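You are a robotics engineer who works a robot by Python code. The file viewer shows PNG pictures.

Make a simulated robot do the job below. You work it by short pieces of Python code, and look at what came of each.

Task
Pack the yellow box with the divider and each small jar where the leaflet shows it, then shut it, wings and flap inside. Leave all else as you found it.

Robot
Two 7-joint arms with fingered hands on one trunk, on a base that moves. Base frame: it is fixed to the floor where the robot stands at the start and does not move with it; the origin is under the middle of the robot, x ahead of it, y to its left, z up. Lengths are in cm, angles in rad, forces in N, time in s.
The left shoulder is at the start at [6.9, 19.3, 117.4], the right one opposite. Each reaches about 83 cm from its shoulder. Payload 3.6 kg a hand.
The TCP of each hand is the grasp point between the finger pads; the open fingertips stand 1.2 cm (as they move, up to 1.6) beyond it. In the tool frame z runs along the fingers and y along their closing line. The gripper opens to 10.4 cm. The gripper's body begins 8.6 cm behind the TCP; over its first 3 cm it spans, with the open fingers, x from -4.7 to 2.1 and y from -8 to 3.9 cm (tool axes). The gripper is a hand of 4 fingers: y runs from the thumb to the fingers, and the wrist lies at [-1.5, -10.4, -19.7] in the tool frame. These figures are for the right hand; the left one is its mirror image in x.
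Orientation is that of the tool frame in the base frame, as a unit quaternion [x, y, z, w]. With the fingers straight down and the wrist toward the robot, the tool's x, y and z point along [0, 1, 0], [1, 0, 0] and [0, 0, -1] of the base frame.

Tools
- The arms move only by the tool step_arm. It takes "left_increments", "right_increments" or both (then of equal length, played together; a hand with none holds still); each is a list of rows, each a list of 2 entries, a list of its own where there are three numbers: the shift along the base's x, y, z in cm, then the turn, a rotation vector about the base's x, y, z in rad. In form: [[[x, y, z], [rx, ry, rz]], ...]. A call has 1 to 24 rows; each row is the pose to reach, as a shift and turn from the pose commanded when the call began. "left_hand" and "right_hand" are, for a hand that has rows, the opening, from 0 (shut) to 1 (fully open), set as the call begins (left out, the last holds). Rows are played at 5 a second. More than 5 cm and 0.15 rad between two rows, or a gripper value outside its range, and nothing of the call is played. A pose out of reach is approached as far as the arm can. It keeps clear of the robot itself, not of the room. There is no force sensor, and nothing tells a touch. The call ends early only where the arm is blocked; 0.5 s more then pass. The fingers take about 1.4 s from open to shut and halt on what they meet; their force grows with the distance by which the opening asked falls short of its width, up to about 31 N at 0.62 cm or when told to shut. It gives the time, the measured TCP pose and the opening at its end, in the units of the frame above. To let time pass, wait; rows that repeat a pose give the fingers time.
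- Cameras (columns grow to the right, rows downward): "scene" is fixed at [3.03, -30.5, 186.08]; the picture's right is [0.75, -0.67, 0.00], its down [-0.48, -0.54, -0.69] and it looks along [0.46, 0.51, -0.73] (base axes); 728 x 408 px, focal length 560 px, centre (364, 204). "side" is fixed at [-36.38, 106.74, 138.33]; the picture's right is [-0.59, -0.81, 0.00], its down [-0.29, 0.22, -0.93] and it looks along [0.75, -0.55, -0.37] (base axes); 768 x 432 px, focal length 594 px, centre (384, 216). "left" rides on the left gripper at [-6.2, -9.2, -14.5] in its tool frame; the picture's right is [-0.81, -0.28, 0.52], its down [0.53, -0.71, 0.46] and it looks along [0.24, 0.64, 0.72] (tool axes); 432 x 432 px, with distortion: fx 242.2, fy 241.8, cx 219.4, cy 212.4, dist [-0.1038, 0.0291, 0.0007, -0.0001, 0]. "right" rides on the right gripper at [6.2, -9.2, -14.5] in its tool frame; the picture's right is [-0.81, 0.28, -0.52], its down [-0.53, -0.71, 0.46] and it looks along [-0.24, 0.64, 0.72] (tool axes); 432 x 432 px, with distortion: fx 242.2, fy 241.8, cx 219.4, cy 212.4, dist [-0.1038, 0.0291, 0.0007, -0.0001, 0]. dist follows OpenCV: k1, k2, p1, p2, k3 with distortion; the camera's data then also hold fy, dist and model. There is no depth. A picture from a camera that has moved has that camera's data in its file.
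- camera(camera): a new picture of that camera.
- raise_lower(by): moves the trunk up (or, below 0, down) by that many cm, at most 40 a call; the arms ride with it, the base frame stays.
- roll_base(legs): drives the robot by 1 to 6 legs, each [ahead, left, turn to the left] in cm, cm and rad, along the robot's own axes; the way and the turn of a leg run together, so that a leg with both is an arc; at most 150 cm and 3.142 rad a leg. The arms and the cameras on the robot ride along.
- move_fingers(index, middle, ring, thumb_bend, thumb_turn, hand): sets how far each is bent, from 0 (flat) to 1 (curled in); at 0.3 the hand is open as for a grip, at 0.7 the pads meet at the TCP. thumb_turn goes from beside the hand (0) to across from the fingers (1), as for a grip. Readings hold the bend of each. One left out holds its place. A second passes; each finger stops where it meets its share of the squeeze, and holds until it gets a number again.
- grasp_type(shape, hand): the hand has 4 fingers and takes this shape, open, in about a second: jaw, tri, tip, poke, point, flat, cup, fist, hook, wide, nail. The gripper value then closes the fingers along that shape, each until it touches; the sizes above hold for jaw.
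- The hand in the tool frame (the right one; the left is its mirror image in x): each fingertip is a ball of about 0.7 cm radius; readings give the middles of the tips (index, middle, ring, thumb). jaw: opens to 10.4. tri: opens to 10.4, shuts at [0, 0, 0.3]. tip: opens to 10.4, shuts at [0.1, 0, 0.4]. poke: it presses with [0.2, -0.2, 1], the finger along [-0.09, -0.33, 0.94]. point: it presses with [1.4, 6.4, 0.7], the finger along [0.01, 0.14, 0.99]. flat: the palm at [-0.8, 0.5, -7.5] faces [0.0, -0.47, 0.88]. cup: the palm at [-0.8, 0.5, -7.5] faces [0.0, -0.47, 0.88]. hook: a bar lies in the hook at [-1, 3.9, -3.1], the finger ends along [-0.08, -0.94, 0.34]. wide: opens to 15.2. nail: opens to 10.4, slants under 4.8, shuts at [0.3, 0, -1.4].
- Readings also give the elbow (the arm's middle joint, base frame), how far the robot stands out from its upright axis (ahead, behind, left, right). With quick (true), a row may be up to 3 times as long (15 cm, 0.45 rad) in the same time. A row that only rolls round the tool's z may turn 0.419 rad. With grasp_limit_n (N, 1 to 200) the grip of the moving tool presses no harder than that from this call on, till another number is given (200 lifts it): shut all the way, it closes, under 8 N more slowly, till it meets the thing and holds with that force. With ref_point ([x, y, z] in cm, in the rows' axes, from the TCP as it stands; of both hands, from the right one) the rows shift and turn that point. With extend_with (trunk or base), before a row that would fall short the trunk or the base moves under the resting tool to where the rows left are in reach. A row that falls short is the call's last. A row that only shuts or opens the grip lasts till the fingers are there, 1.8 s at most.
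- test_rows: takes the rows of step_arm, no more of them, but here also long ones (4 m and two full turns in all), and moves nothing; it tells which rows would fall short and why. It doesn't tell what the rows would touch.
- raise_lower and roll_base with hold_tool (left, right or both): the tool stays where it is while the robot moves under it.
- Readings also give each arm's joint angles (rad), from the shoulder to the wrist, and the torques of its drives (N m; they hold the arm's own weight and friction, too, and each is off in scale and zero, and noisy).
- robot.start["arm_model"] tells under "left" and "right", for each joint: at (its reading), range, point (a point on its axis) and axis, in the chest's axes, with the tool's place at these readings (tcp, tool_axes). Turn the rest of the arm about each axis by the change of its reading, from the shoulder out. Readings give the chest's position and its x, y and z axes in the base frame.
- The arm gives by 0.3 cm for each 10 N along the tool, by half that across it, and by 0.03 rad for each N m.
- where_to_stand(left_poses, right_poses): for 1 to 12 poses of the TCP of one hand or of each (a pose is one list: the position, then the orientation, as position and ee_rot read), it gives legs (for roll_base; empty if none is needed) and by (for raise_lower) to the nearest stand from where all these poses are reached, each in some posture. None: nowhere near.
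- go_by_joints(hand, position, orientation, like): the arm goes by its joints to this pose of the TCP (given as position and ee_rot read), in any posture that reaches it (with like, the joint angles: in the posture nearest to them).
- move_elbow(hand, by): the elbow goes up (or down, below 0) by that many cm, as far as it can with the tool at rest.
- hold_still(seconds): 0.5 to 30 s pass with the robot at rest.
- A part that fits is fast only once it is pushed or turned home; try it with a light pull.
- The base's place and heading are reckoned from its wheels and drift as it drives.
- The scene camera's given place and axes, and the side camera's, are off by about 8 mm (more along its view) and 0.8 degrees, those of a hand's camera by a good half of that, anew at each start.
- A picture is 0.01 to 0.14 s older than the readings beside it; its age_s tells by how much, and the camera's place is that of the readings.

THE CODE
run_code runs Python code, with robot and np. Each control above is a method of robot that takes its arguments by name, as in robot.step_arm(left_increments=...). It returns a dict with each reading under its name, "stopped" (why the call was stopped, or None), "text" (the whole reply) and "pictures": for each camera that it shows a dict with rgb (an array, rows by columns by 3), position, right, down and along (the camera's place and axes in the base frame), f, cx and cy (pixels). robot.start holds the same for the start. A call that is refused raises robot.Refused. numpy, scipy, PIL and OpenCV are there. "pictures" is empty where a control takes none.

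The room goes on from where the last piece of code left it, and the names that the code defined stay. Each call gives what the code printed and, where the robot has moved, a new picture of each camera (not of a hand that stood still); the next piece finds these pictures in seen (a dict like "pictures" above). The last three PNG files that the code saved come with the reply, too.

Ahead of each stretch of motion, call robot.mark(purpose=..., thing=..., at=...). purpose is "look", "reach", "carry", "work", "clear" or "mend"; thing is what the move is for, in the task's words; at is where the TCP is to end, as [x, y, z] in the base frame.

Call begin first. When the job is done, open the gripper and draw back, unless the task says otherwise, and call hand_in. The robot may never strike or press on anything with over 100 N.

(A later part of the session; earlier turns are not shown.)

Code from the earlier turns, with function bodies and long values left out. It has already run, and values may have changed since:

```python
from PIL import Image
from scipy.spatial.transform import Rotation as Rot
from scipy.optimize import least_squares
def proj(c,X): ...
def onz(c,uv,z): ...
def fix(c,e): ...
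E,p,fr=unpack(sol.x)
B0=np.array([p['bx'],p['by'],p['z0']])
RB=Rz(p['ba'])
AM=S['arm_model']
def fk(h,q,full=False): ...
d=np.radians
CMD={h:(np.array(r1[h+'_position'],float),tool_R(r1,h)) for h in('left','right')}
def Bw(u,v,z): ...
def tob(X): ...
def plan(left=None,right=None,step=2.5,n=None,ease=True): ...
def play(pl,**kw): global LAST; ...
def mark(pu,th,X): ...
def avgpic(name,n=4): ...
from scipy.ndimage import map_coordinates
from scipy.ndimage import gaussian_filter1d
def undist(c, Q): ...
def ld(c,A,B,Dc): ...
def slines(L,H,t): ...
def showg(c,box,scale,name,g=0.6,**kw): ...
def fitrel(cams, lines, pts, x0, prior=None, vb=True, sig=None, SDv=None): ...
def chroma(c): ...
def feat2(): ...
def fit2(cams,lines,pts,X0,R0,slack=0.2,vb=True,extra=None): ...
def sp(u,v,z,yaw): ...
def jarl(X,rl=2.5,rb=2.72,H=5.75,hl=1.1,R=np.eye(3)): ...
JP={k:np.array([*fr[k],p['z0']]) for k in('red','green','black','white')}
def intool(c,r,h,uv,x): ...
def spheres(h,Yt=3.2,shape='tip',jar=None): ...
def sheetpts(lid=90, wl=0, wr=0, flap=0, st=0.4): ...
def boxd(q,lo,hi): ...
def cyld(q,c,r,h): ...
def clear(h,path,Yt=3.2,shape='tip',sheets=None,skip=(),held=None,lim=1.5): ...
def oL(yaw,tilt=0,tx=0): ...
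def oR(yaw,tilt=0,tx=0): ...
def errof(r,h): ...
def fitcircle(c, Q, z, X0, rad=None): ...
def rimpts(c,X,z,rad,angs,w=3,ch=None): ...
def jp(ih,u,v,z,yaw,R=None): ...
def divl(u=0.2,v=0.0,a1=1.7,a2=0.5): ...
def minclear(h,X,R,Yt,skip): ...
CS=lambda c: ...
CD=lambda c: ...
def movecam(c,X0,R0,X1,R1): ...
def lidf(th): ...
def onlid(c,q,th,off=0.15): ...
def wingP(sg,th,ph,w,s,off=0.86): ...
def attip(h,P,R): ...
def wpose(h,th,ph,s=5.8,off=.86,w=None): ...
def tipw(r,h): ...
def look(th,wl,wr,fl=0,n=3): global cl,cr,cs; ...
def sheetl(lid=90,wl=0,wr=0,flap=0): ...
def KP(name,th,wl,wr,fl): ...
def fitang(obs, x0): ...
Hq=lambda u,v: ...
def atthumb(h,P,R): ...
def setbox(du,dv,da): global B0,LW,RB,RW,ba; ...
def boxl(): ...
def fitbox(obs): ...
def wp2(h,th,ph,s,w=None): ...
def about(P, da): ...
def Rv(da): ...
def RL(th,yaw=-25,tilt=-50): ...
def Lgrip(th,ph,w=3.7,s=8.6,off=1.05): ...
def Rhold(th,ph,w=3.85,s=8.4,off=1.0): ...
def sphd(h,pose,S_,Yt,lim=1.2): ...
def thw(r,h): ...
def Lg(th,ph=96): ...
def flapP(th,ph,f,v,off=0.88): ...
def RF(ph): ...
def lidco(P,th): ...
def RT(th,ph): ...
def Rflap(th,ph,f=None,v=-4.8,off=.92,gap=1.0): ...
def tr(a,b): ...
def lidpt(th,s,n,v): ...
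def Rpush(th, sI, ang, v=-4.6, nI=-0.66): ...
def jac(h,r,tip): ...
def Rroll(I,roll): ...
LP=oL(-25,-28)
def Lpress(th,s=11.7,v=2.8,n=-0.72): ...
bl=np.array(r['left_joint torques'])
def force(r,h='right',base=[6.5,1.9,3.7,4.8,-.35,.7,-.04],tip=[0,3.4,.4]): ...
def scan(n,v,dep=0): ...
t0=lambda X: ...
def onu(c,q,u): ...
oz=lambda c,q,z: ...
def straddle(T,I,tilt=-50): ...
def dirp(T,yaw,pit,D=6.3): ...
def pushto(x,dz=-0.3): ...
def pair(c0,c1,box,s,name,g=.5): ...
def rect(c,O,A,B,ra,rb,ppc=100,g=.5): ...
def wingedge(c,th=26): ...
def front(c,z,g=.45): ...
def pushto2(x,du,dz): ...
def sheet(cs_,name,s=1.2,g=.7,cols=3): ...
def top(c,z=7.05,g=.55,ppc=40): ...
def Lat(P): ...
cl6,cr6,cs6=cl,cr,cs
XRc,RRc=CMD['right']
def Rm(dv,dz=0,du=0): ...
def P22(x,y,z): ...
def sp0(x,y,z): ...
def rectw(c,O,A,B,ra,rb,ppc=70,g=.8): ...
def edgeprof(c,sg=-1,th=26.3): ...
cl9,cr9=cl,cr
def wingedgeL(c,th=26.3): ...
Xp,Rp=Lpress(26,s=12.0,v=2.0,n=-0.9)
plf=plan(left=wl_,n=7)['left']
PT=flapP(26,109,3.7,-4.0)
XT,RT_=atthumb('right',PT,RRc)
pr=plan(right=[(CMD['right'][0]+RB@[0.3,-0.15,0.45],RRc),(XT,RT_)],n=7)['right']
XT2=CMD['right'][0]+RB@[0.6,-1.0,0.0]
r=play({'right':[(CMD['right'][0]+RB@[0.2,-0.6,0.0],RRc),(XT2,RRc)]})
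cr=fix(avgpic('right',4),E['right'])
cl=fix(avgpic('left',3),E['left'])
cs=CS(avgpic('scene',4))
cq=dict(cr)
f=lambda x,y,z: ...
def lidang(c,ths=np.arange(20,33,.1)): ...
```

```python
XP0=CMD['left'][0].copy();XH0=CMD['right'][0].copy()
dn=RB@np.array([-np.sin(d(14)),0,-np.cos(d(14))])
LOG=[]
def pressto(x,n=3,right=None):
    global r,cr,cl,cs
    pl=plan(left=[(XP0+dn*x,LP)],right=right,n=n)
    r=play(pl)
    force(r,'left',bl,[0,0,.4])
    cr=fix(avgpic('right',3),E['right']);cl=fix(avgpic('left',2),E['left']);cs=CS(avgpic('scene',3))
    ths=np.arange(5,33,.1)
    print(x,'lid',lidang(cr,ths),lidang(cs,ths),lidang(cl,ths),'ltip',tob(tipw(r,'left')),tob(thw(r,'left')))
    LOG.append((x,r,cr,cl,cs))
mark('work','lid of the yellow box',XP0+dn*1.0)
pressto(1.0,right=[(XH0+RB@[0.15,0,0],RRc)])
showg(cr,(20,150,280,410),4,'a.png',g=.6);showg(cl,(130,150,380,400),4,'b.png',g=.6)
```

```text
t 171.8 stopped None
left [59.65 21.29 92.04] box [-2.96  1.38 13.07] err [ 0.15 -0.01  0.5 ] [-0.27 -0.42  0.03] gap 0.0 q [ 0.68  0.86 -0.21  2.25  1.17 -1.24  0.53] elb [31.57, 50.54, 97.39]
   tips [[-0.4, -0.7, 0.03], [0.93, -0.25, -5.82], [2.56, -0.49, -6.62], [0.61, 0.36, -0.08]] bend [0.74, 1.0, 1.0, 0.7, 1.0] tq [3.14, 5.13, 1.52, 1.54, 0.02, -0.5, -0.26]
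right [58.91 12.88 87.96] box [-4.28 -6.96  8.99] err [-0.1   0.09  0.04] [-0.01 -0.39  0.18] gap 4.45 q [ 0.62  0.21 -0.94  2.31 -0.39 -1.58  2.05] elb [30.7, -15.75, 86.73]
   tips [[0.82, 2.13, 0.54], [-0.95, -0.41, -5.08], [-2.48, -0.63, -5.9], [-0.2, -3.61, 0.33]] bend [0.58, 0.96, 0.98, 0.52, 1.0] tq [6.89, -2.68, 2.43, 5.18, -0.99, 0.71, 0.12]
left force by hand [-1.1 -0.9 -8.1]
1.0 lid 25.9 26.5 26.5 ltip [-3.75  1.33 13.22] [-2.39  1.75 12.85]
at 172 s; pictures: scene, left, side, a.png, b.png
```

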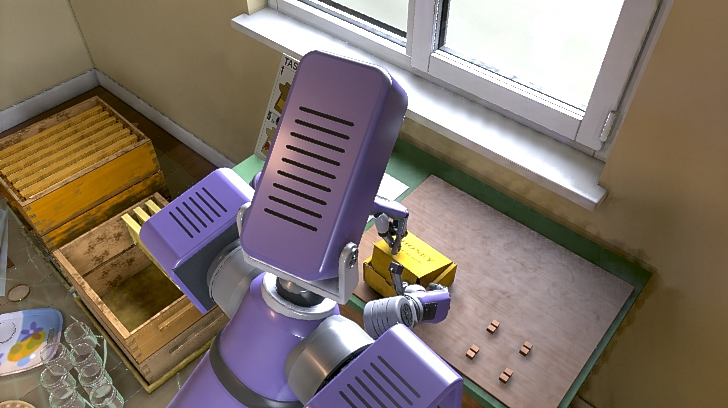

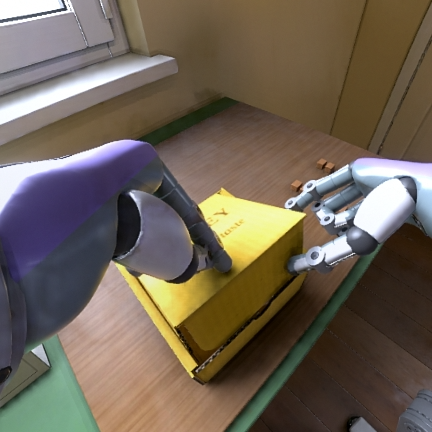

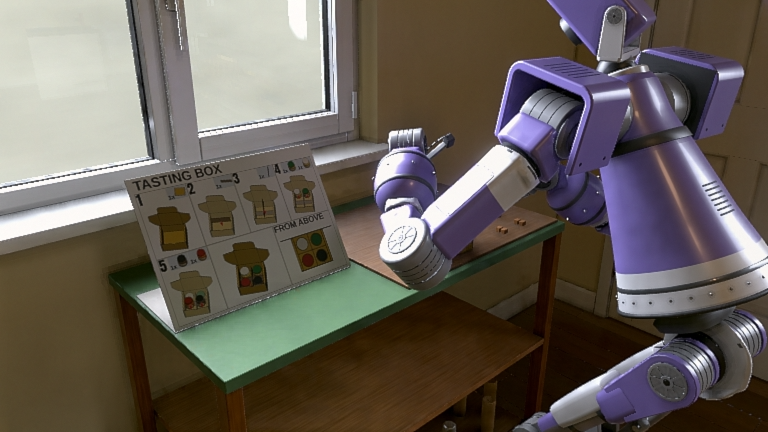

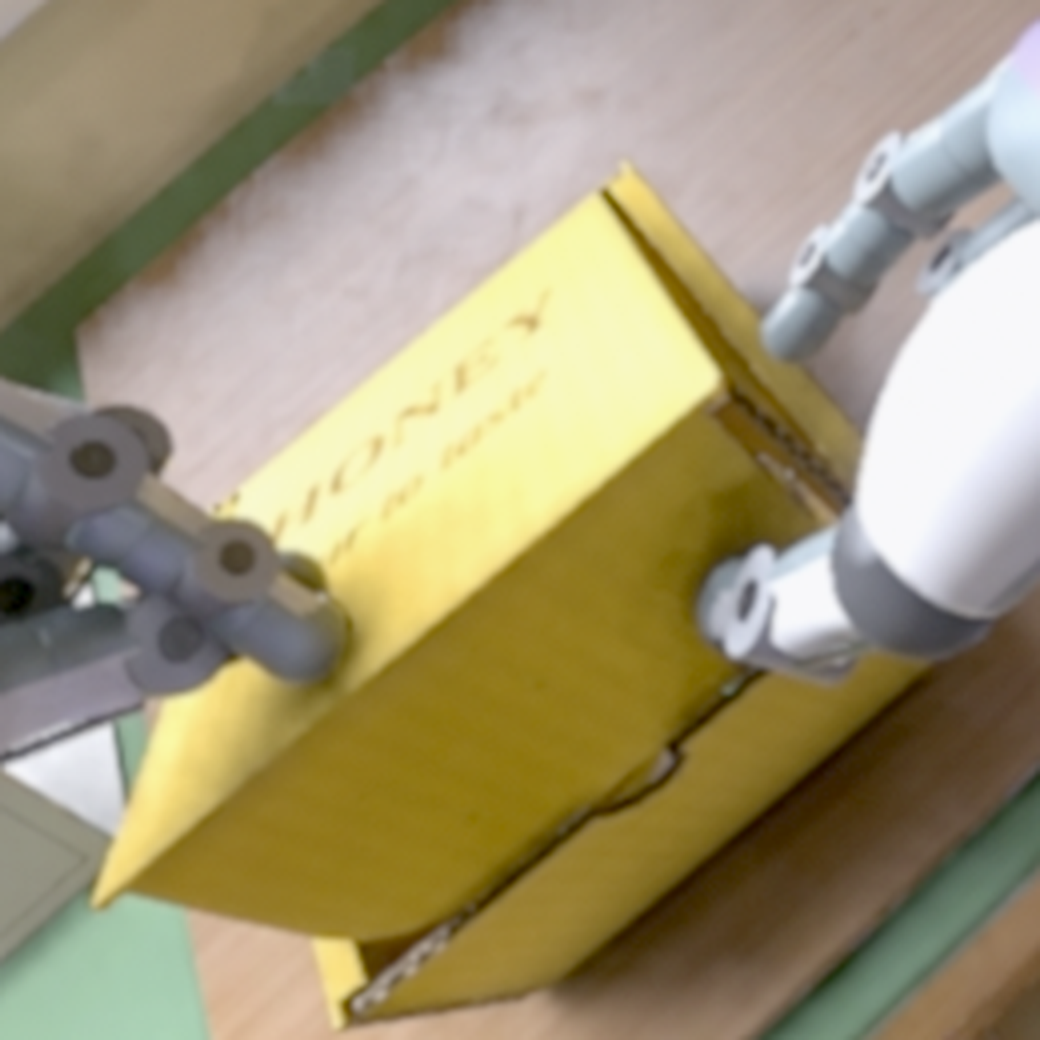

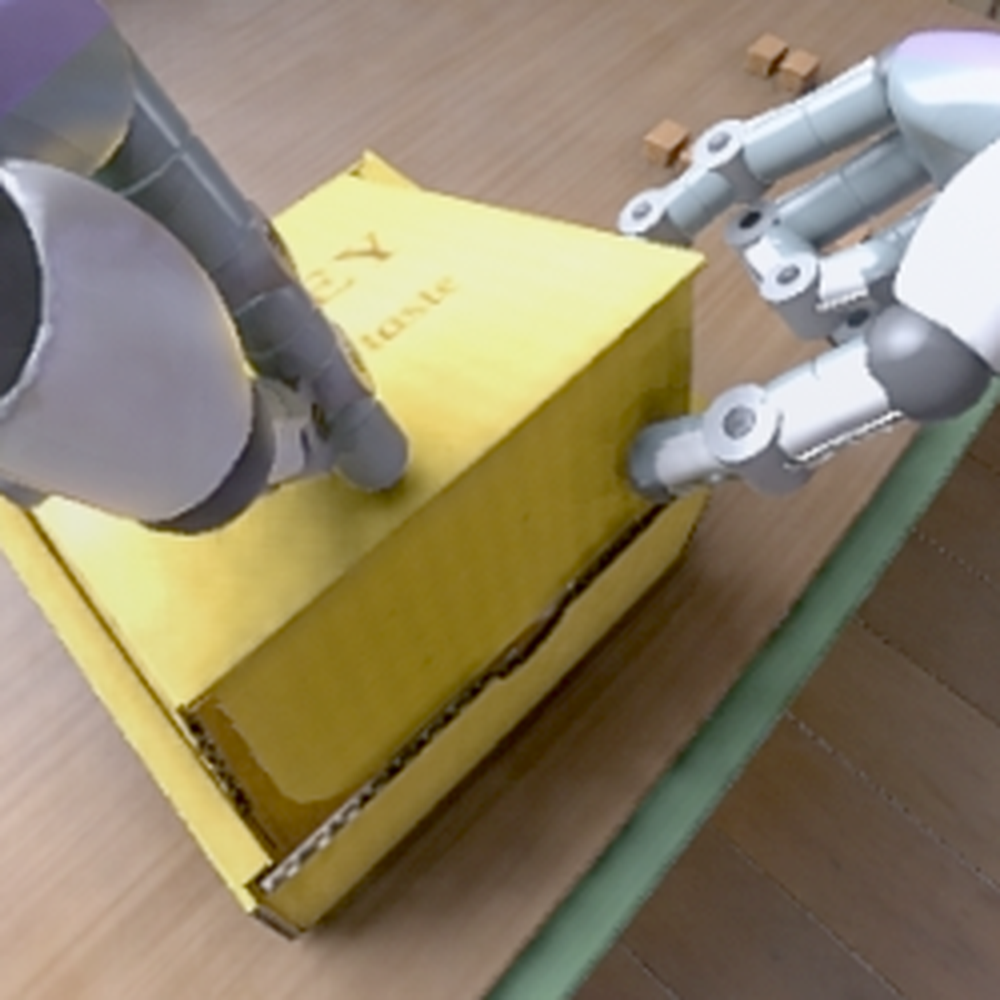

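```python
mark('work','lid of the yellow box',XP0+dn*1.6)
pressto(1.6,n=2)
showg(cr,(20,150,280,410),4,'a.png',g=.6);showg(cl,(130,150,380,400),4,'b.png',g=.6)
```

```text
t 172.5 stopped None
left [59.51 21.42 92.03] box [-3.09  1.52 13.06] err [0.16 0.13 1.07] [-0.59 -0.88  0.33] gap 0.0 q [ 0.67  0.86 -0.2   2.26  1.17 -1.23  0.52] elb [31.53, 50.41, 97.35]
   tips [[-0.43, -0.74, 0.02], [0.93, -0.25, -5.82], [2.56, -0.49, -6.62], [0.6, 0.46, 0.04]] bend [0.74, 1.0, 1.0, 0.7, 1.0] tq [0.63, 5.84, -1.19, 0.17, -0.16, -1.94, -0.56]
left force by hand [ -3.1   0.1 -15.4]
1.6 lid 25.5 26.0 25.6 ltip [-3.93  1.46 13.23] [-2.46  1.79 12.75]
at 173 s; pictures: scene, side, a.png, b.png
```

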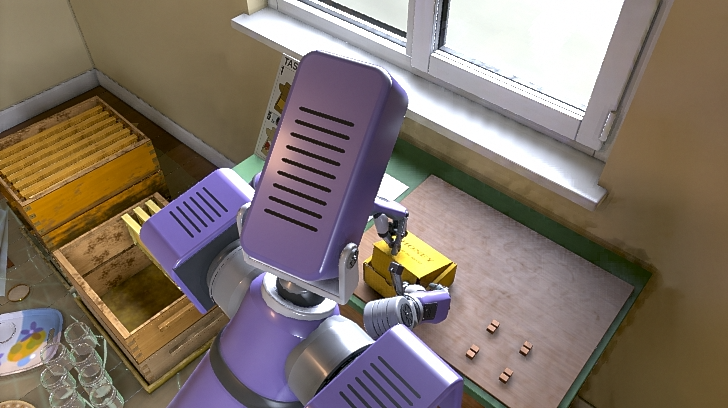

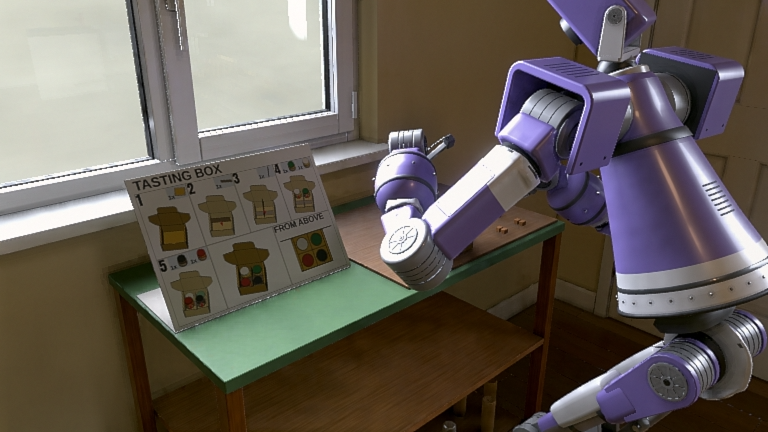

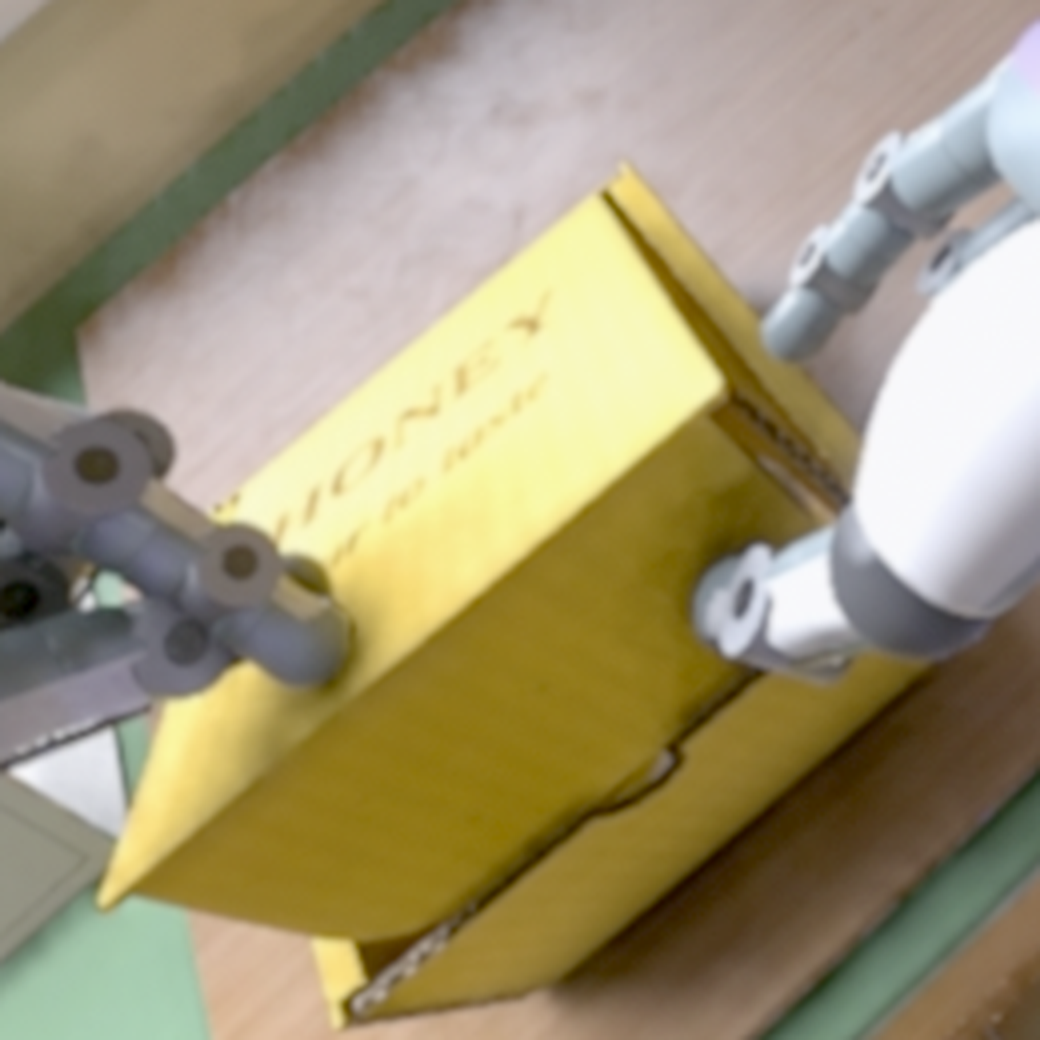

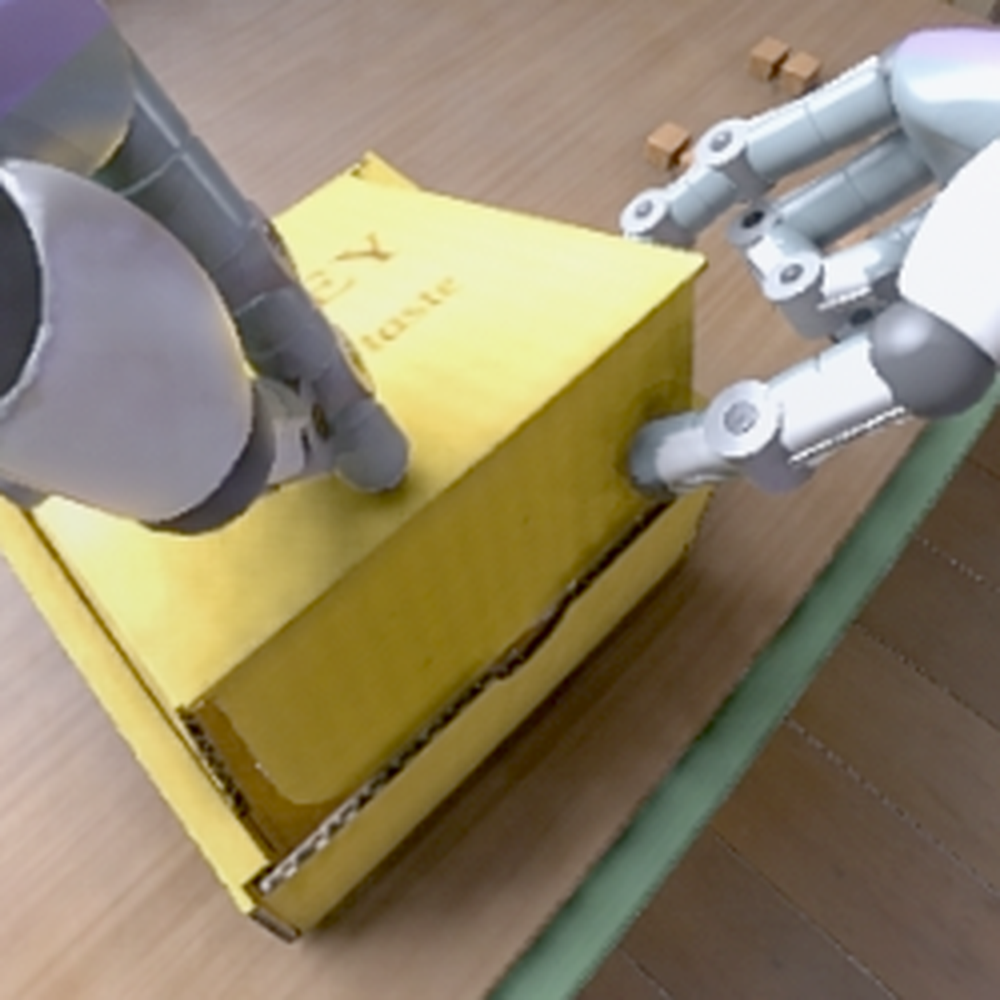

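```python
for n,c_,rr in spheres('left',5.9,'tip')[:13]: print(n,c_,rr)
print({k:tob(v) for k,v in JP.items()})
for j in AM['left']['joints'] if 'joints' in AM['left'] else []: print(j['range'])
print(AM['left'].keys())
```

```text
itip [-0.2  5.9  0.4] 0.72
iDIP [-0.4   5.98 -1.  ] 0.9
iPIP [-0.6   5.98 -3.4 ] 0.95
iP [-0.8   4.44 -5.5 ] 0.95
iMCP [-1.   2.9 -7.5] 1.2
mMCP [ 1.2  3.1 -7.6] 1.1
rMCP [ 3.4  2.7 -7.9] 1.1
ttip [ 0.   -6.05  0.3 ] 0.9
tIP [ 0.   -6.24 -1.6 ] 1.1
tMP [ 0.   -5.61 -4.3 ] 1.2
tbase [ 0.   -4.43 -7.2 ] 1.8
mPIP [ 1.1  1.  -3.3] 0.95
rPIP [ 2.9  0.8 -3.6] 0.95
{'green': array([ 3.61, -3.23,  0.3 ]), 'black': array([-2.58, -3.57,  0.3 ]), 'white': array([3.58, 3.23, 0.3 ]), 'red': array([-2.45,  2.67,  0.3 ])}
dict_keys(['at', 'range', 'point', 'axis', 'slides', 'tcp', 'tool_axes'])
at 173 s; pictures: none, as the robot has not moved
```

```python
print(np.array(AM['right']['range']))
print({k:r[k] for k in r if 'chest' in k})
```

```text
[[-1.15  2.97]
 [-0.4   2.57]
 [-2.57  2.57]
 [ 0.03  2.51]
 [-2.86  2.86]
 [-2.01  2.01]
 [-3.    3.  ]]
{'chest position': [22.83, 7.91, 118.25], 'chest axes': [[0.8857, 0.0003, -0.4643], [-0.0001, 1.0, 0.0004], [0.4643, -0.0003, 0.8857]]}
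at 173 s; pictures: none, as the robot has not moved
```

```python
JP={k:Bw(*v,0.3) for k,v in dict(red=(-2.45,2.95),black=(-2.9,-2.95),white=(3.4,3.3),green=(3.4,-3.0)).items()}
def ikpath(h,path,r):
    cp=np.array(r['chest position']);ca=np.array(r['chest axes']).T;q=np.array(r[h+'_joint angles']);rg=np.array(AM[h]['range'])
    for X,R in path:
        Xc=ca.T@(np.array(X)-cp);Rc=ca.T@R;q0=q.copy()
        def f(q):
            x,rr=fk(h,q);return np.concatenate([x-Xc,20*Rot.from_matrix(rr@Rc.T).as_rotvec(),0.05*(q-q0)])
        s=least_squares(f,np.clip(q,rg[:,0]+.03,rg[:,1]-.03),bounds=(rg[:,0]+.02,rg[:,1]-.02));q=s.x
        print(q.round(2),'e',round(np.linalg.norm(s.fun[:6]),2),'elbow',(ca@fk(h,q,True)[2][3]+cp).round(1))
IO=np.array([0.3,5.9,0.35])
def Rat(P,R): return (Bw(*P)-R@IO,R)
for yaw,tl in((-9,-52),(-15,-50),(-12,-48)):
    R1=oR(yaw,tl);print(yaw,tl,(RB.T@R1).T.round(2).tolist())
    P=[Rat(p,R1) for p in[(-3.3,-7.2,8.3),about(np.array([-3.3,-7.2,8.3]),-19),(-5.9,-5,8.3),(-5.7,2.95,5.7),(-4.5,2.95,5.7)]]
    ikpath('right',P,r)
    clear('right',P[:1],Yt=5.9,sheets=sheetpts(26,88,88,82));clear('right',P[1:2],Yt=5.9,sheets=sheetpts(45,88,88,82))
    for p in P[2:]: clear('right',[p],Yt=5.9,sheets=sheetpts(45,88,88,82),lim=1.2)
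```

```text
-9 -52 [[0.1, 0.61, 0.79], [0.99, -0.16, 0.0], [0.12, 0.78, -0.62]]
[ 0.73  0.7  -1.05  2.4  -0.02 -0.95  1.8 ] e 0.0 elbow [ 32.3 -29.4  92.9]
[ 0.82  0.68 -1.02  2.45  0.08 -1.05  1.79] e 0.0 elbow [ 34.5 -29.1  93.5]
[ 0.68  0.63 -1.1   2.43 -0.14 -1.02  1.8 ] e 0.0 elbow [ 31.1 -27.6  91.3]
[ 0.67  0.35 -1.2   2.22 -0.28 -1.06  1.79] e 0.0 elbow [ 31.4 -19.6  87.8]
[ 0.7   0.35 -1.18  2.19 -0.24 -1.05  1.78] e 0.0 elbow [ 32.3 -19.4  88. ]
right {'wingR': (-0.17, 'itip', 0), 'wallR': (0.42, 'itip', 0)}
right {'wingR': (-0.16, 'itip', 0)}
right {'wingR': (0.68, 'iDIP', 0), 'wallF': (0.64, 'itip', 0)}
right {'flap': (1.14, 'iMCP', 0), 'wallF': (-0.03, 'iDIP', 0), 'red': (-0.07, 'itip', 0)}
right {'flap': (0.3, 'palm', 0), 'wallF': (1.14, 'rMCP', 0), 'red': (-1.27, 'itip', 0)}
-15 -50 [[0.17, 0.62, 0.77], [0.97, -0.26, 0.0], [0.2, 0.74, -0.64]]
[ 0.69  0.59 -1.05  2.41 -0.15 -1.12  1.82] e 0.0 elbow [ 31.6 -26.7  90.9]
[ 0.77  0.57 -1.02  2.47 -0.05 -1.23  1.79] e 0.0 elbow [ 33.9 -26.   91.2]
[ 0.64  0.53 -1.13  2.44 -0.26 -1.19  1.82] e 0.0 elbow [ 30.4 -24.8  89.6]
[ 0.65  0.27 -1.23  2.2  -0.4  -1.19  1.83] e 0.0 elbow [ 30.6 -17.   87.1]
[ 0.67  0.26 -1.21  2.18 -0.37 -1.18  1.82] e 0.0 elbow [ 31.4 -16.9  87.2]
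right {'wingR': (-0.17, 'itip', 0), 'wallR': (0.42, 'itip', 0)}
right {'wingR': (-0.16, 'itip', 0)}
right {'wingR': (0.75, 'iDIP', 0), 'wallF': (0.64, 'itip', 0)}
right {'wallF': (-0.12, 'iDIP', 0), 'red': (-0.06, 'itip', 0)}
right {'flap': (0.5, 'iMCP', 0), 'wallF': (1.05, 'iPIP', 0), 'red': (-1.26, 'itip', 0)}
-12 -48 [[0.14, 0.65, 0.74], [0.98, -0.21, 0.0], [0.15, 0.73, -0.67]]
[ 0.73  0.62 -1.05  2.42 -0.06 -1.12  1.76] e 0.0 elbow [ 32.5 -27.4  91.6]
[ 0.81  0.59 -1.01  2.47  0.03 -1.23  1.75] e 0.0 elbow [ 34.8 -26.7  92. ]
[ 0.68  0.55 -1.12  2.45 -0.18 -1.19  1.77] e 0.0 elbow [ 31.4 -25.4  90.1]
[ 0.68  0.29 -1.22  2.22 -0.32 -1.2   1.77] e 0.0 elbow [ 31.6 -17.6  87.4]
[ 0.71  0.28 -1.2   2.2  -0.29 -1.19  1.77] e 0.0 elbow [ 32.4 -17.4  87.6]
right {'wingR': (-0.16, 'itip', 0), 'wallR': (0.42, 'itip', 0)}
right {'wingR': (-0.16, 'itip', 0)}
right {'wingR': (0.7, 'iDIP', 0), 'wallF': (0.64, 'itip', 0)}
right {'flap': (1.05, 'iMCP', 0), 'wallF': (-0.07, 'iDIP', 0), 'red': (-0.06, 'itip', 0)}
right {'flap': (0.19, 'iMCP', 0), 'wallF': (1.13, 'iDIP', 0), 'red': (-1.26, 'itip', 0)}
at 173 s; pictures: none, as the robot has not moved
```

```python
R1=oR(-11,-52)
pr=plan(right=[(CMD['right'][0]+RB@[-0.9,-0.6,0.1],RRc),Rat((-3.3,-8.3,8.5),R1)],n=7)['right']
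LS=Lpress(48,s=11.3,v=2.0,n=-1.3)
plf=plan(left=[(XP0+RB@[0.1,0,0.5],LP),Lpress(38,s=11.6,v=2.0,n=-1.3),LS],n=7)['left']
clear('left',plf[-1:],Yt=0.3,sheets=sheetpts(46,88,88,82))
pl={'left':plf,'right':pr}
for X,R in pr: print(tob(X+R@IO),tob(X+R@[.8,2.1,.5]))
mark('mend','right wing of the yellow box',pr[-1][0])
r=play(pl,right_hand=1.0)
print('tip',tob(tipw(r,'right')))
cr=fix(avgpic('right',3),E['right']);cl=fix(avgpic('left',2),E['left']);cs=CS(avgpic('scene',3))
ths=np.arange(15,50,.1);print(lidang(cr,ths),lidang(cs,ths),lidang(cl,ths))
showg(cr,(0,100,330,430),3,'a.png',g=.6,lines=boxl());showg(cs,(345,195,485,335),7,'b.png',g=.8)
```

```text
left {'lid': (0.84, 'ttip', 0), 'flap': (1.47, 'tIP', 0)}
[ -1.23 -11.47   7.71] [-3.45 -8.56  8.86]
[ -1.87 -11.06   7.91] [-4.4  -8.36  8.94]
[ -2.47 -10.53   8.13] [-5.31 -8.11  9.01]
[-2.92 -9.93  8.32] [-6.05 -7.84  9.04]
[-3.2  -9.31  8.45] [-6.57 -7.57  9.01]
[-3.31 -8.75  8.51] [-6.85 -7.33  8.92]
[-3.3 -8.3  8.5] [-6.95 -7.16  8.8 ]
t 174.4 stopped None
left [63.59 21.71 95.77] box [ 1.    1.52 16.8 ] err [0.06 0.13 0.06] [-0.03 -0.12  0.04] gap 0.0 q [ 0.91  0.82 -0.27  2.14  1.24 -1.35  0.53] elb [36.31, 49.54, 98.59]
   tips [[-0.39, -0.69, -0.02], [0.93, -0.25, -5.82], [2.56, -0.49, -6.62], [0.63, 0.48, -0.16]] bend [0.73, 1.0, 1.0, 0.7, 1.0] tq [6.91, 4.75, 4.51, 2.9, 0.1, 0.77, 0.11]
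right [54.04 12.   87.46] box [-9.2  -7.5   8.49] err [-0.03  0.12  0.01] [-0.07 -0.1  -0.18] gap 9.81 q [ 0.69  0.7  -1.02  2.42 -0.06 -0.97  1.82] elb [31.33, -29.67, 92.72]
   tips [[0.0, 5.87, 0.22], [-0.9, -0.39, -4.67], [-2.55, -0.68, -5.51], [-0.03, -6.02, 0.19]] bend [0.31, 0.93, 0.95, 0.3, 0.97] tq [5.52, 2.63, 3.69, 5.58, -0.48, 0.66, 0.07]
tip [-3.41 -8.47  8.36]
24.4 25.9 26.0
at 177 s; pictures: scene, right, left, side, a.png, b.png
```

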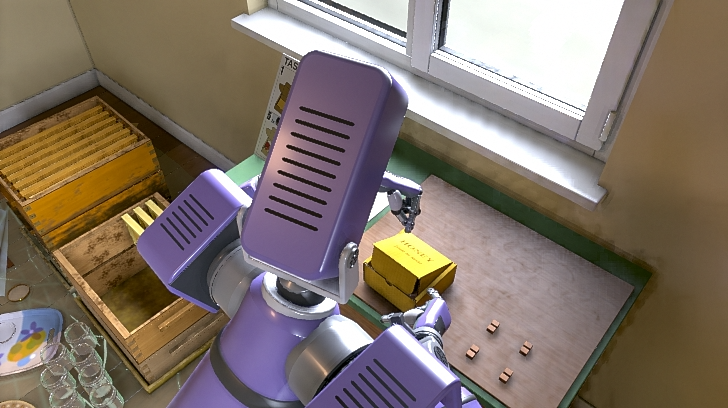

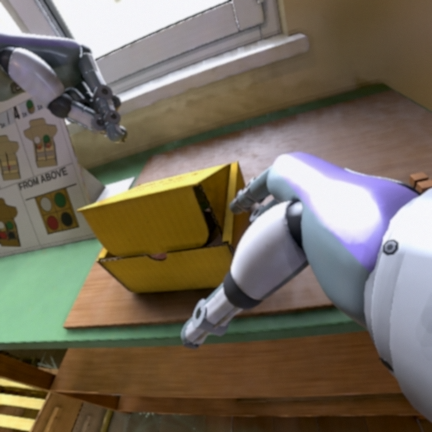

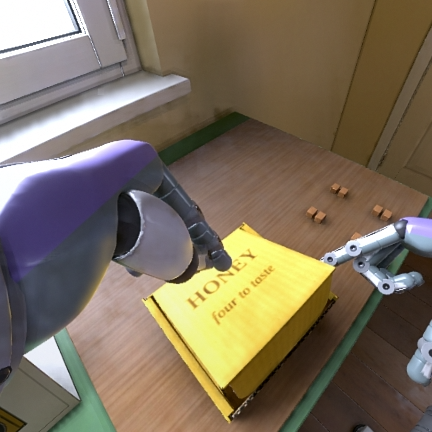

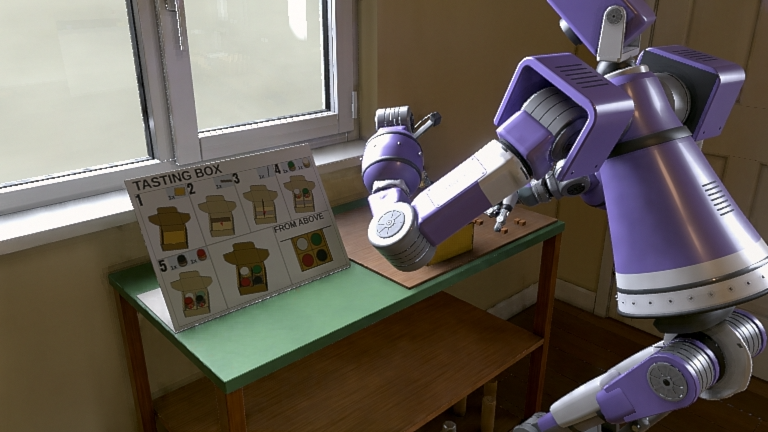

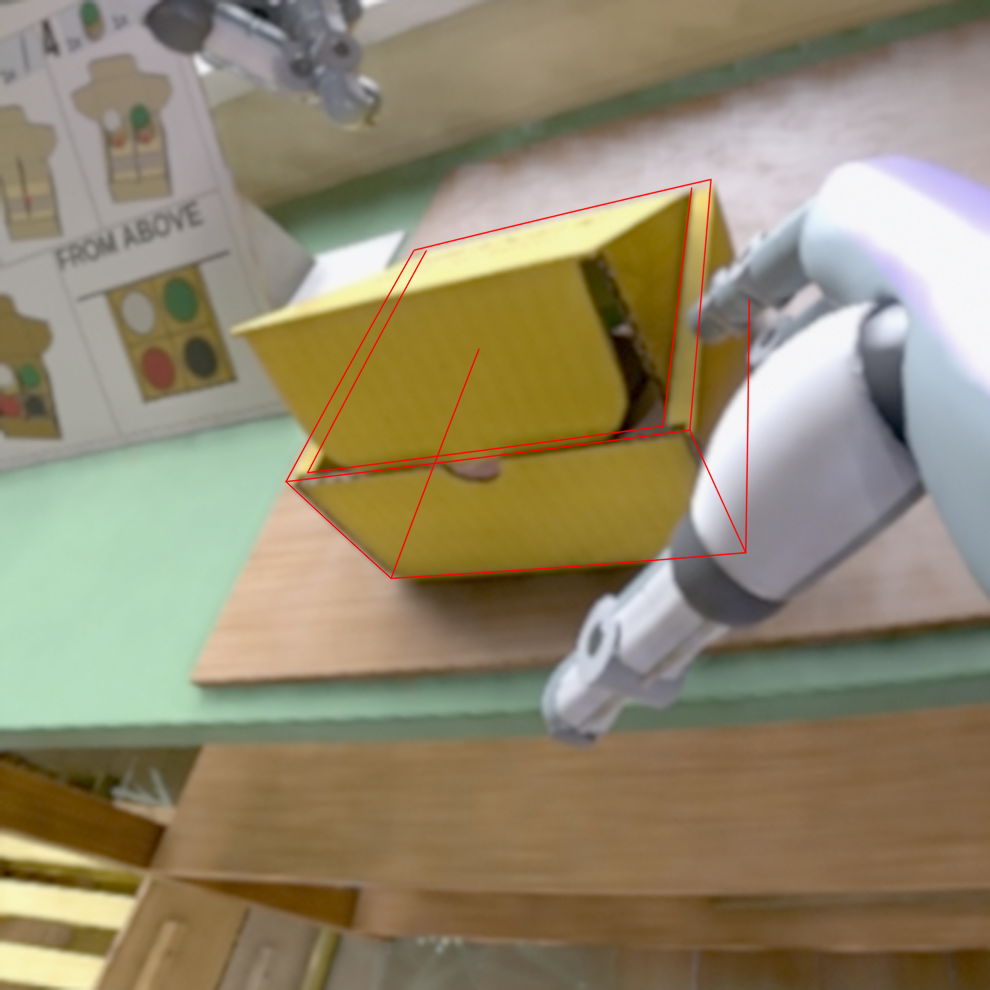

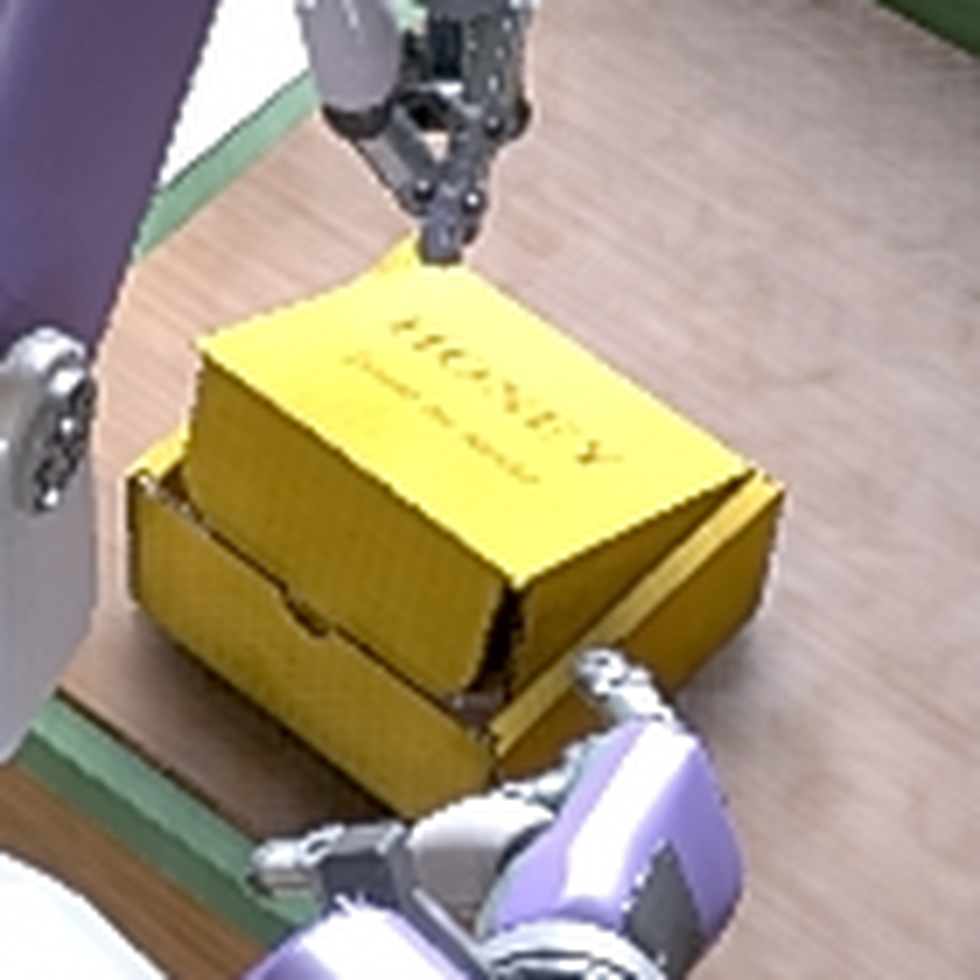

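```python
IO=np.array([0.0,5.87,0.22])
PW=np.array([-3.4,-7.12,8.3])
pr=[Rat((-3.4,-7.7,8.35),R1),Rat((-3.4,-7.3,8.3),R1),Rat(PW,R1),Rat(about(PW,-2),R1),Rat(about(PW,-5)+[0,-.03,0],R1),Rat(about(PW,-7)+[0,-.05,0],R1)]
mark('mend','lid of the yellow box',pr[-1][0])
br=np.array(r['right_joint torques'])
r=play({'right':pr})
print('tip',tob(tipw(r,'right')));force(r,'right',br,IO)
cr=fix(avgpic('right',3),E['right']);cl=fix(avgpic('left',2),E['left']);cs=CS(avgpic('scene',3))
print(lidang(cr,ths),lidang(cs,ths),lidang(cl,ths))
showg(cr,(40,110,300,330),4,'a.png',g=.6);showg(cs,(345,195,485,335),7,'b.png',g=.8,lines=boxl())
```

```text
t 179.4 stopped None
right [54.25 13.26 88.73] box [-8.91 -6.26  9.76] err [ 0.08 -0.03  0.08] [-0.14 -0.03 -0.14] gap 10.4 q [ 0.72  0.64 -1.02  2.43 -0.04 -1.04  1.79] elb [32.34, -27.73, 91.8]
   tips [[0.0, 5.87, 0.22], [-0.9, -0.39, -4.67], [-2.55, -0.68, -5.51], [-0.03, -6.02, 0.19]] bend [0.3, 0.93, 0.95, 0.3, 0.97] tq [6.95, 1.5, 3.64, 6.05, -0.49, 1.32, 0.01]
tip [-3.11 -7.22  9.63]
right force by hand [2.5 3.5 0.6]
25.5 26.5 26.6
at 179 s; pictures: scene, right, side, a.png, b.png
```

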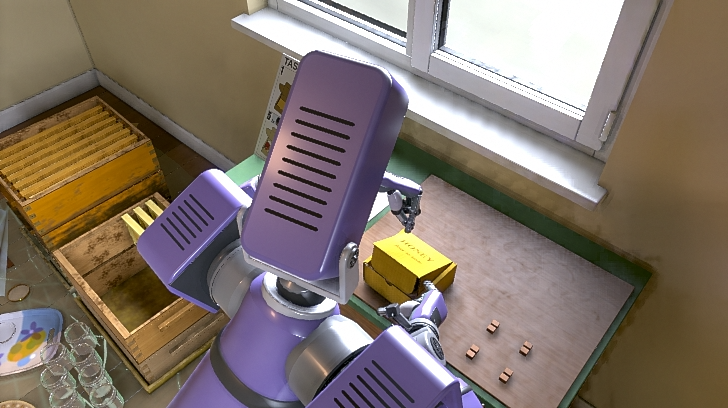

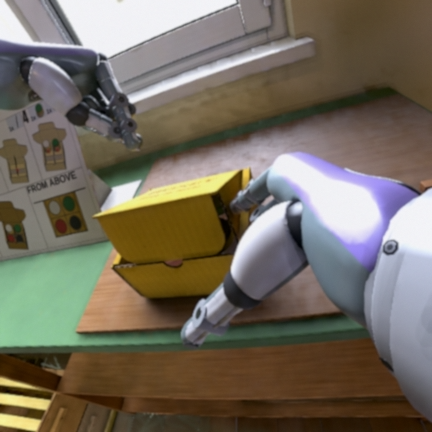

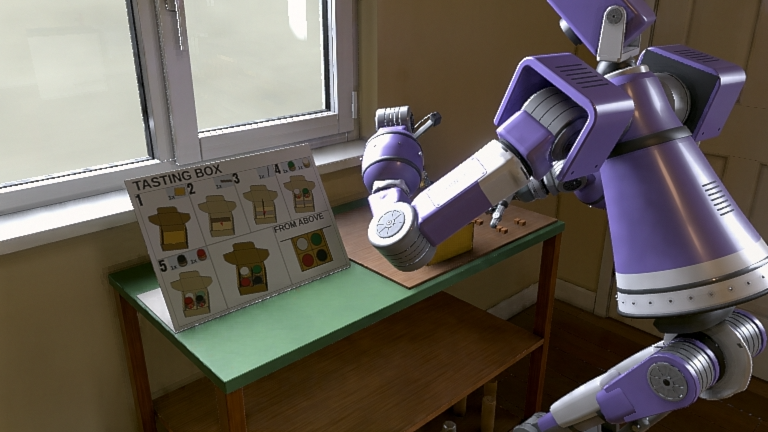

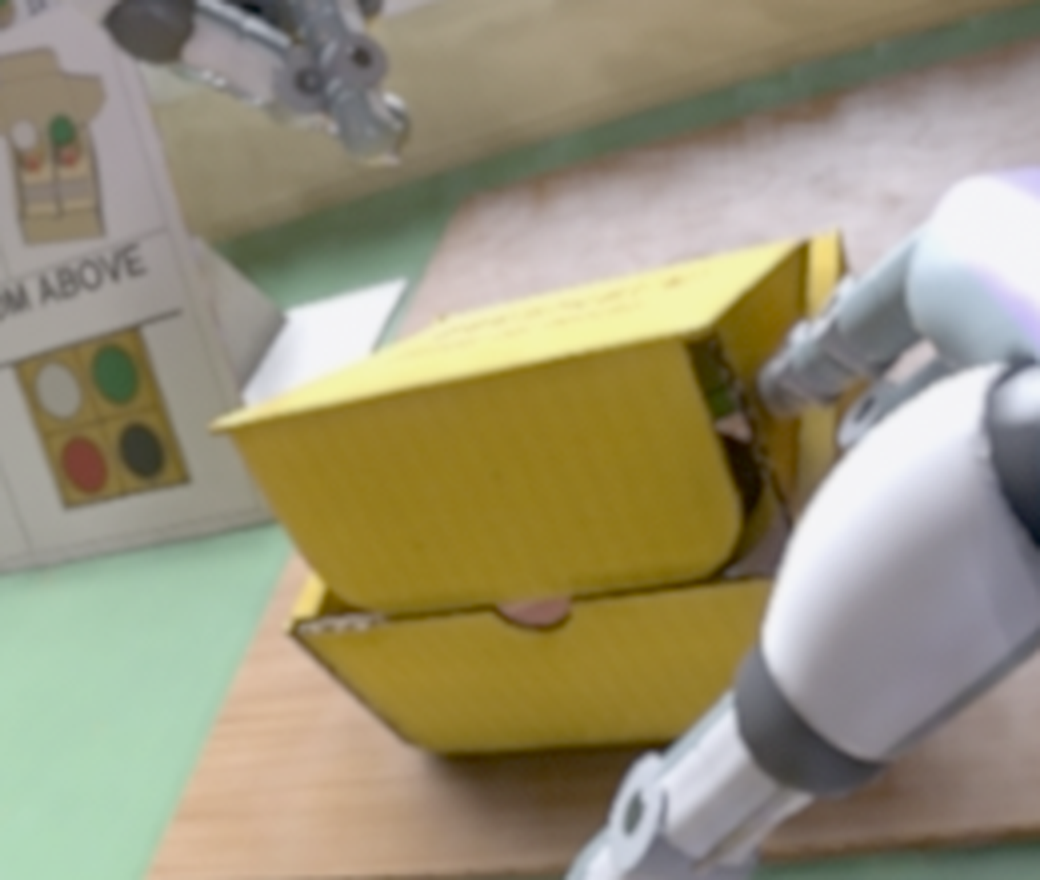

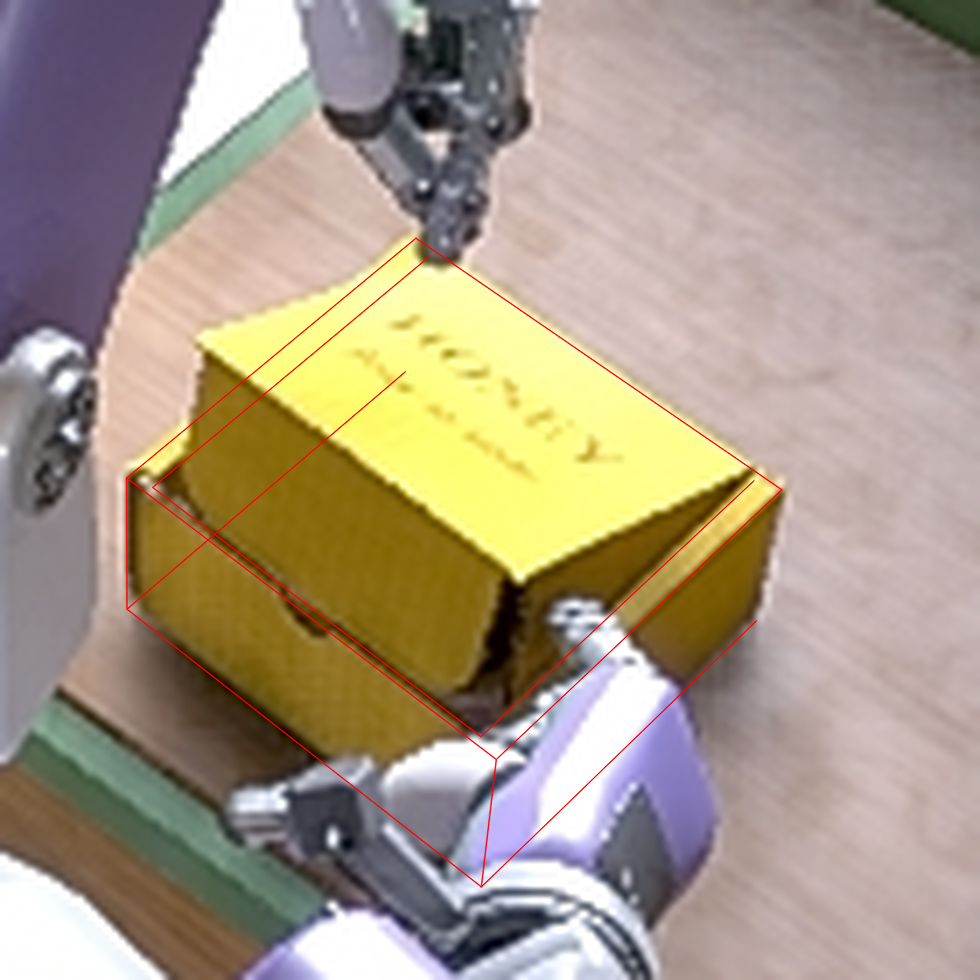

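```python
Image.fromarray(np.concatenate([wingedge(cr,26),wingedgeL(cl,26.5)],1)).save('a.png')
Image.fromarray(np.concatenate([top(cl),top(cs)],1)).save('b.png')
print(lidco(tob(tipw(r,'right')),26.3),tob(cr['position']))
```

```text
[10.07  2.22 -7.22] [-20.23 -12.27  24.11]
at 179 s; pictures: a.png, b.png
```

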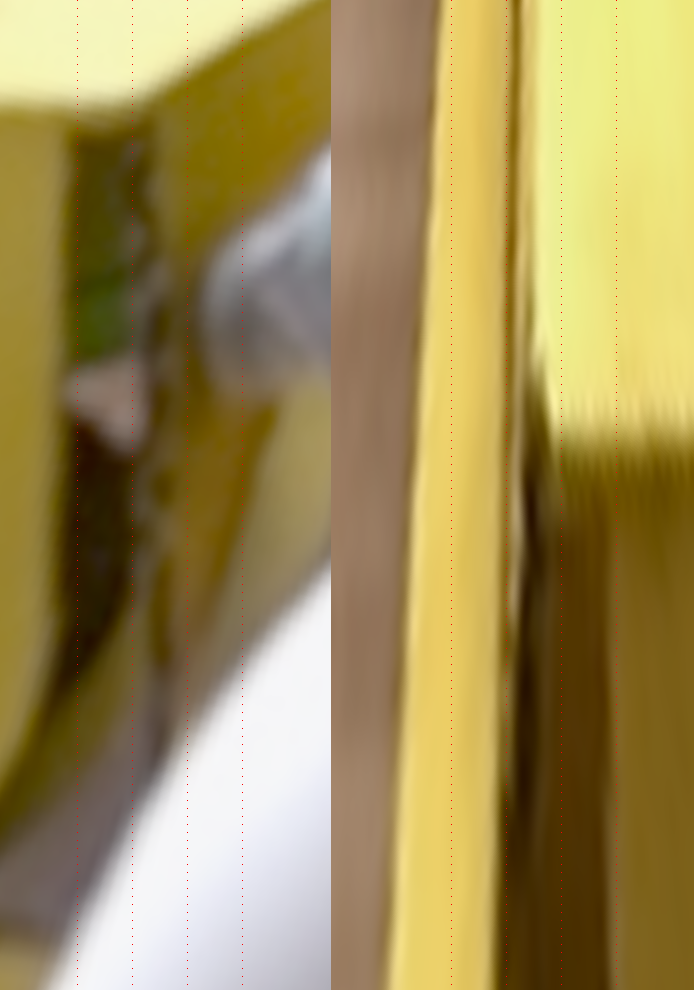

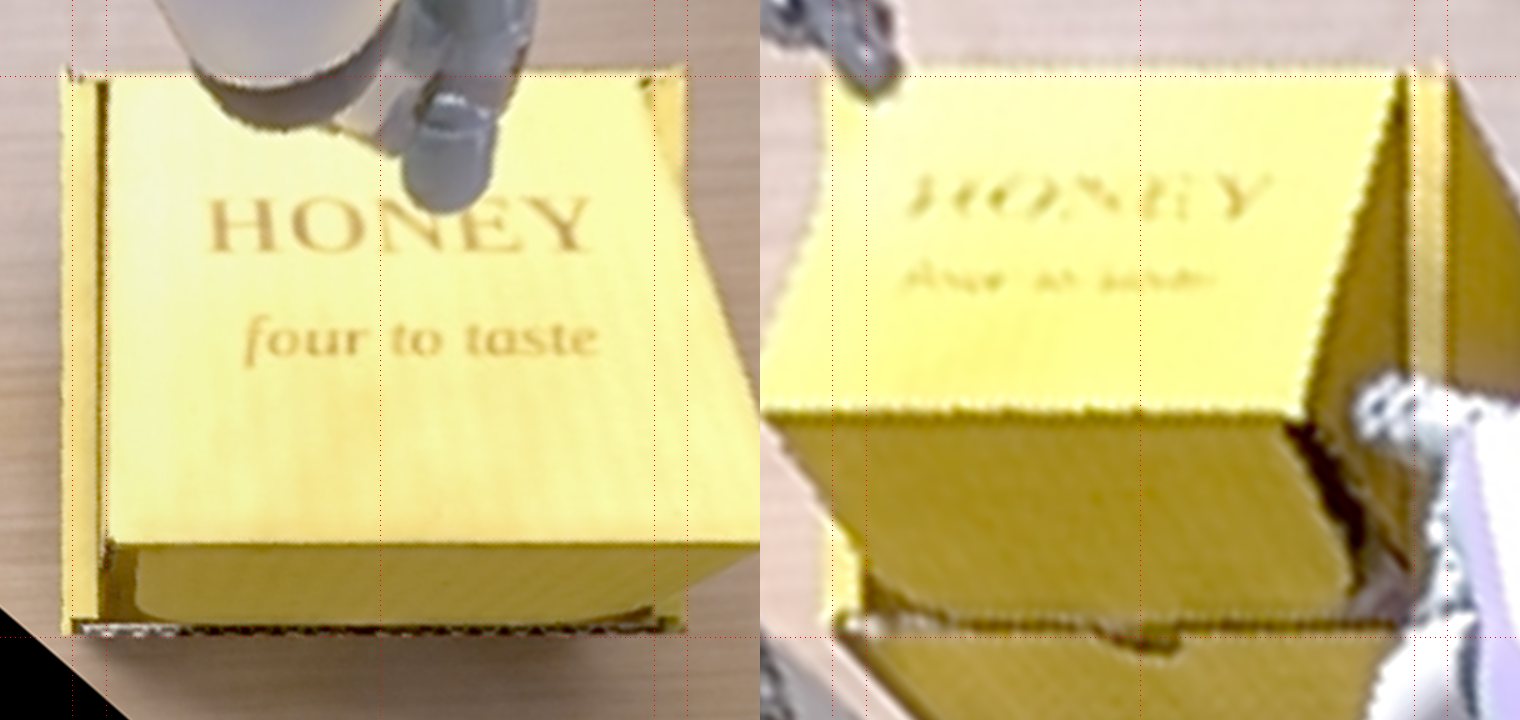

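```python
PW=about(np.array([-3.4,-7.12,8.3]),-7)+[0,0.2,0]
pr=[Rat(PW+[0,-.08,0],R1),Rat(PW,R1),Rat(about(PW,-1.5),R1),Rat(about(PW,-3.5),R1),Rat(about(PW,-5),R1)]
mark('mend','lid of the yellow box',pr[-1][0])
r=play({'right':pr})
print('tip',tob(tipw(r,'right')));force(r,'right',br,IO)
cr=fix(avgpic('right',3),E['right']);cl=fix(avgpic('left',2),E['left']);cs=CS(avgpic('scene',3))
print(lidang(cr,ths),lidang(cs,ths),lidang(cl,ths))
showg(cr,(40,110,300,330),4,'a.png',g=.6);Image.fromarray(np.concatenate([top(cl),top(cs)],1)).save('b.png')
```

```text
t 180.9 stopped None
right [54.38 13.62 89.44] box [-8.75 -5.91 10.47] err [-0.02  0.06 -0.08] [-0.18  0.01 -0.21] gap 9.63 q [ 0.74  0.62 -1.02  2.44 -0.02 -1.08  1.78] elb [32.69, -27.75, 91.78]
   tips [[0.01, 5.45, 0.24], [-0.9, -0.39, -4.67], [-2.55, -0.68, -5.51], [-0.03, -6.02, 0.19]] bend [0.34, 0.93, 0.95, 0.3, 0.97] tq [7.17, 0.4, 3.24, 6.21, -0.24, 1.35, -0.08]
tip [-3.37 -6.78 10.33]
right force by hand [3.  5.3 0. ]
24.4 24.7 23.1
at 184 s; pictures: scene, right, side, a.png, b.png
```

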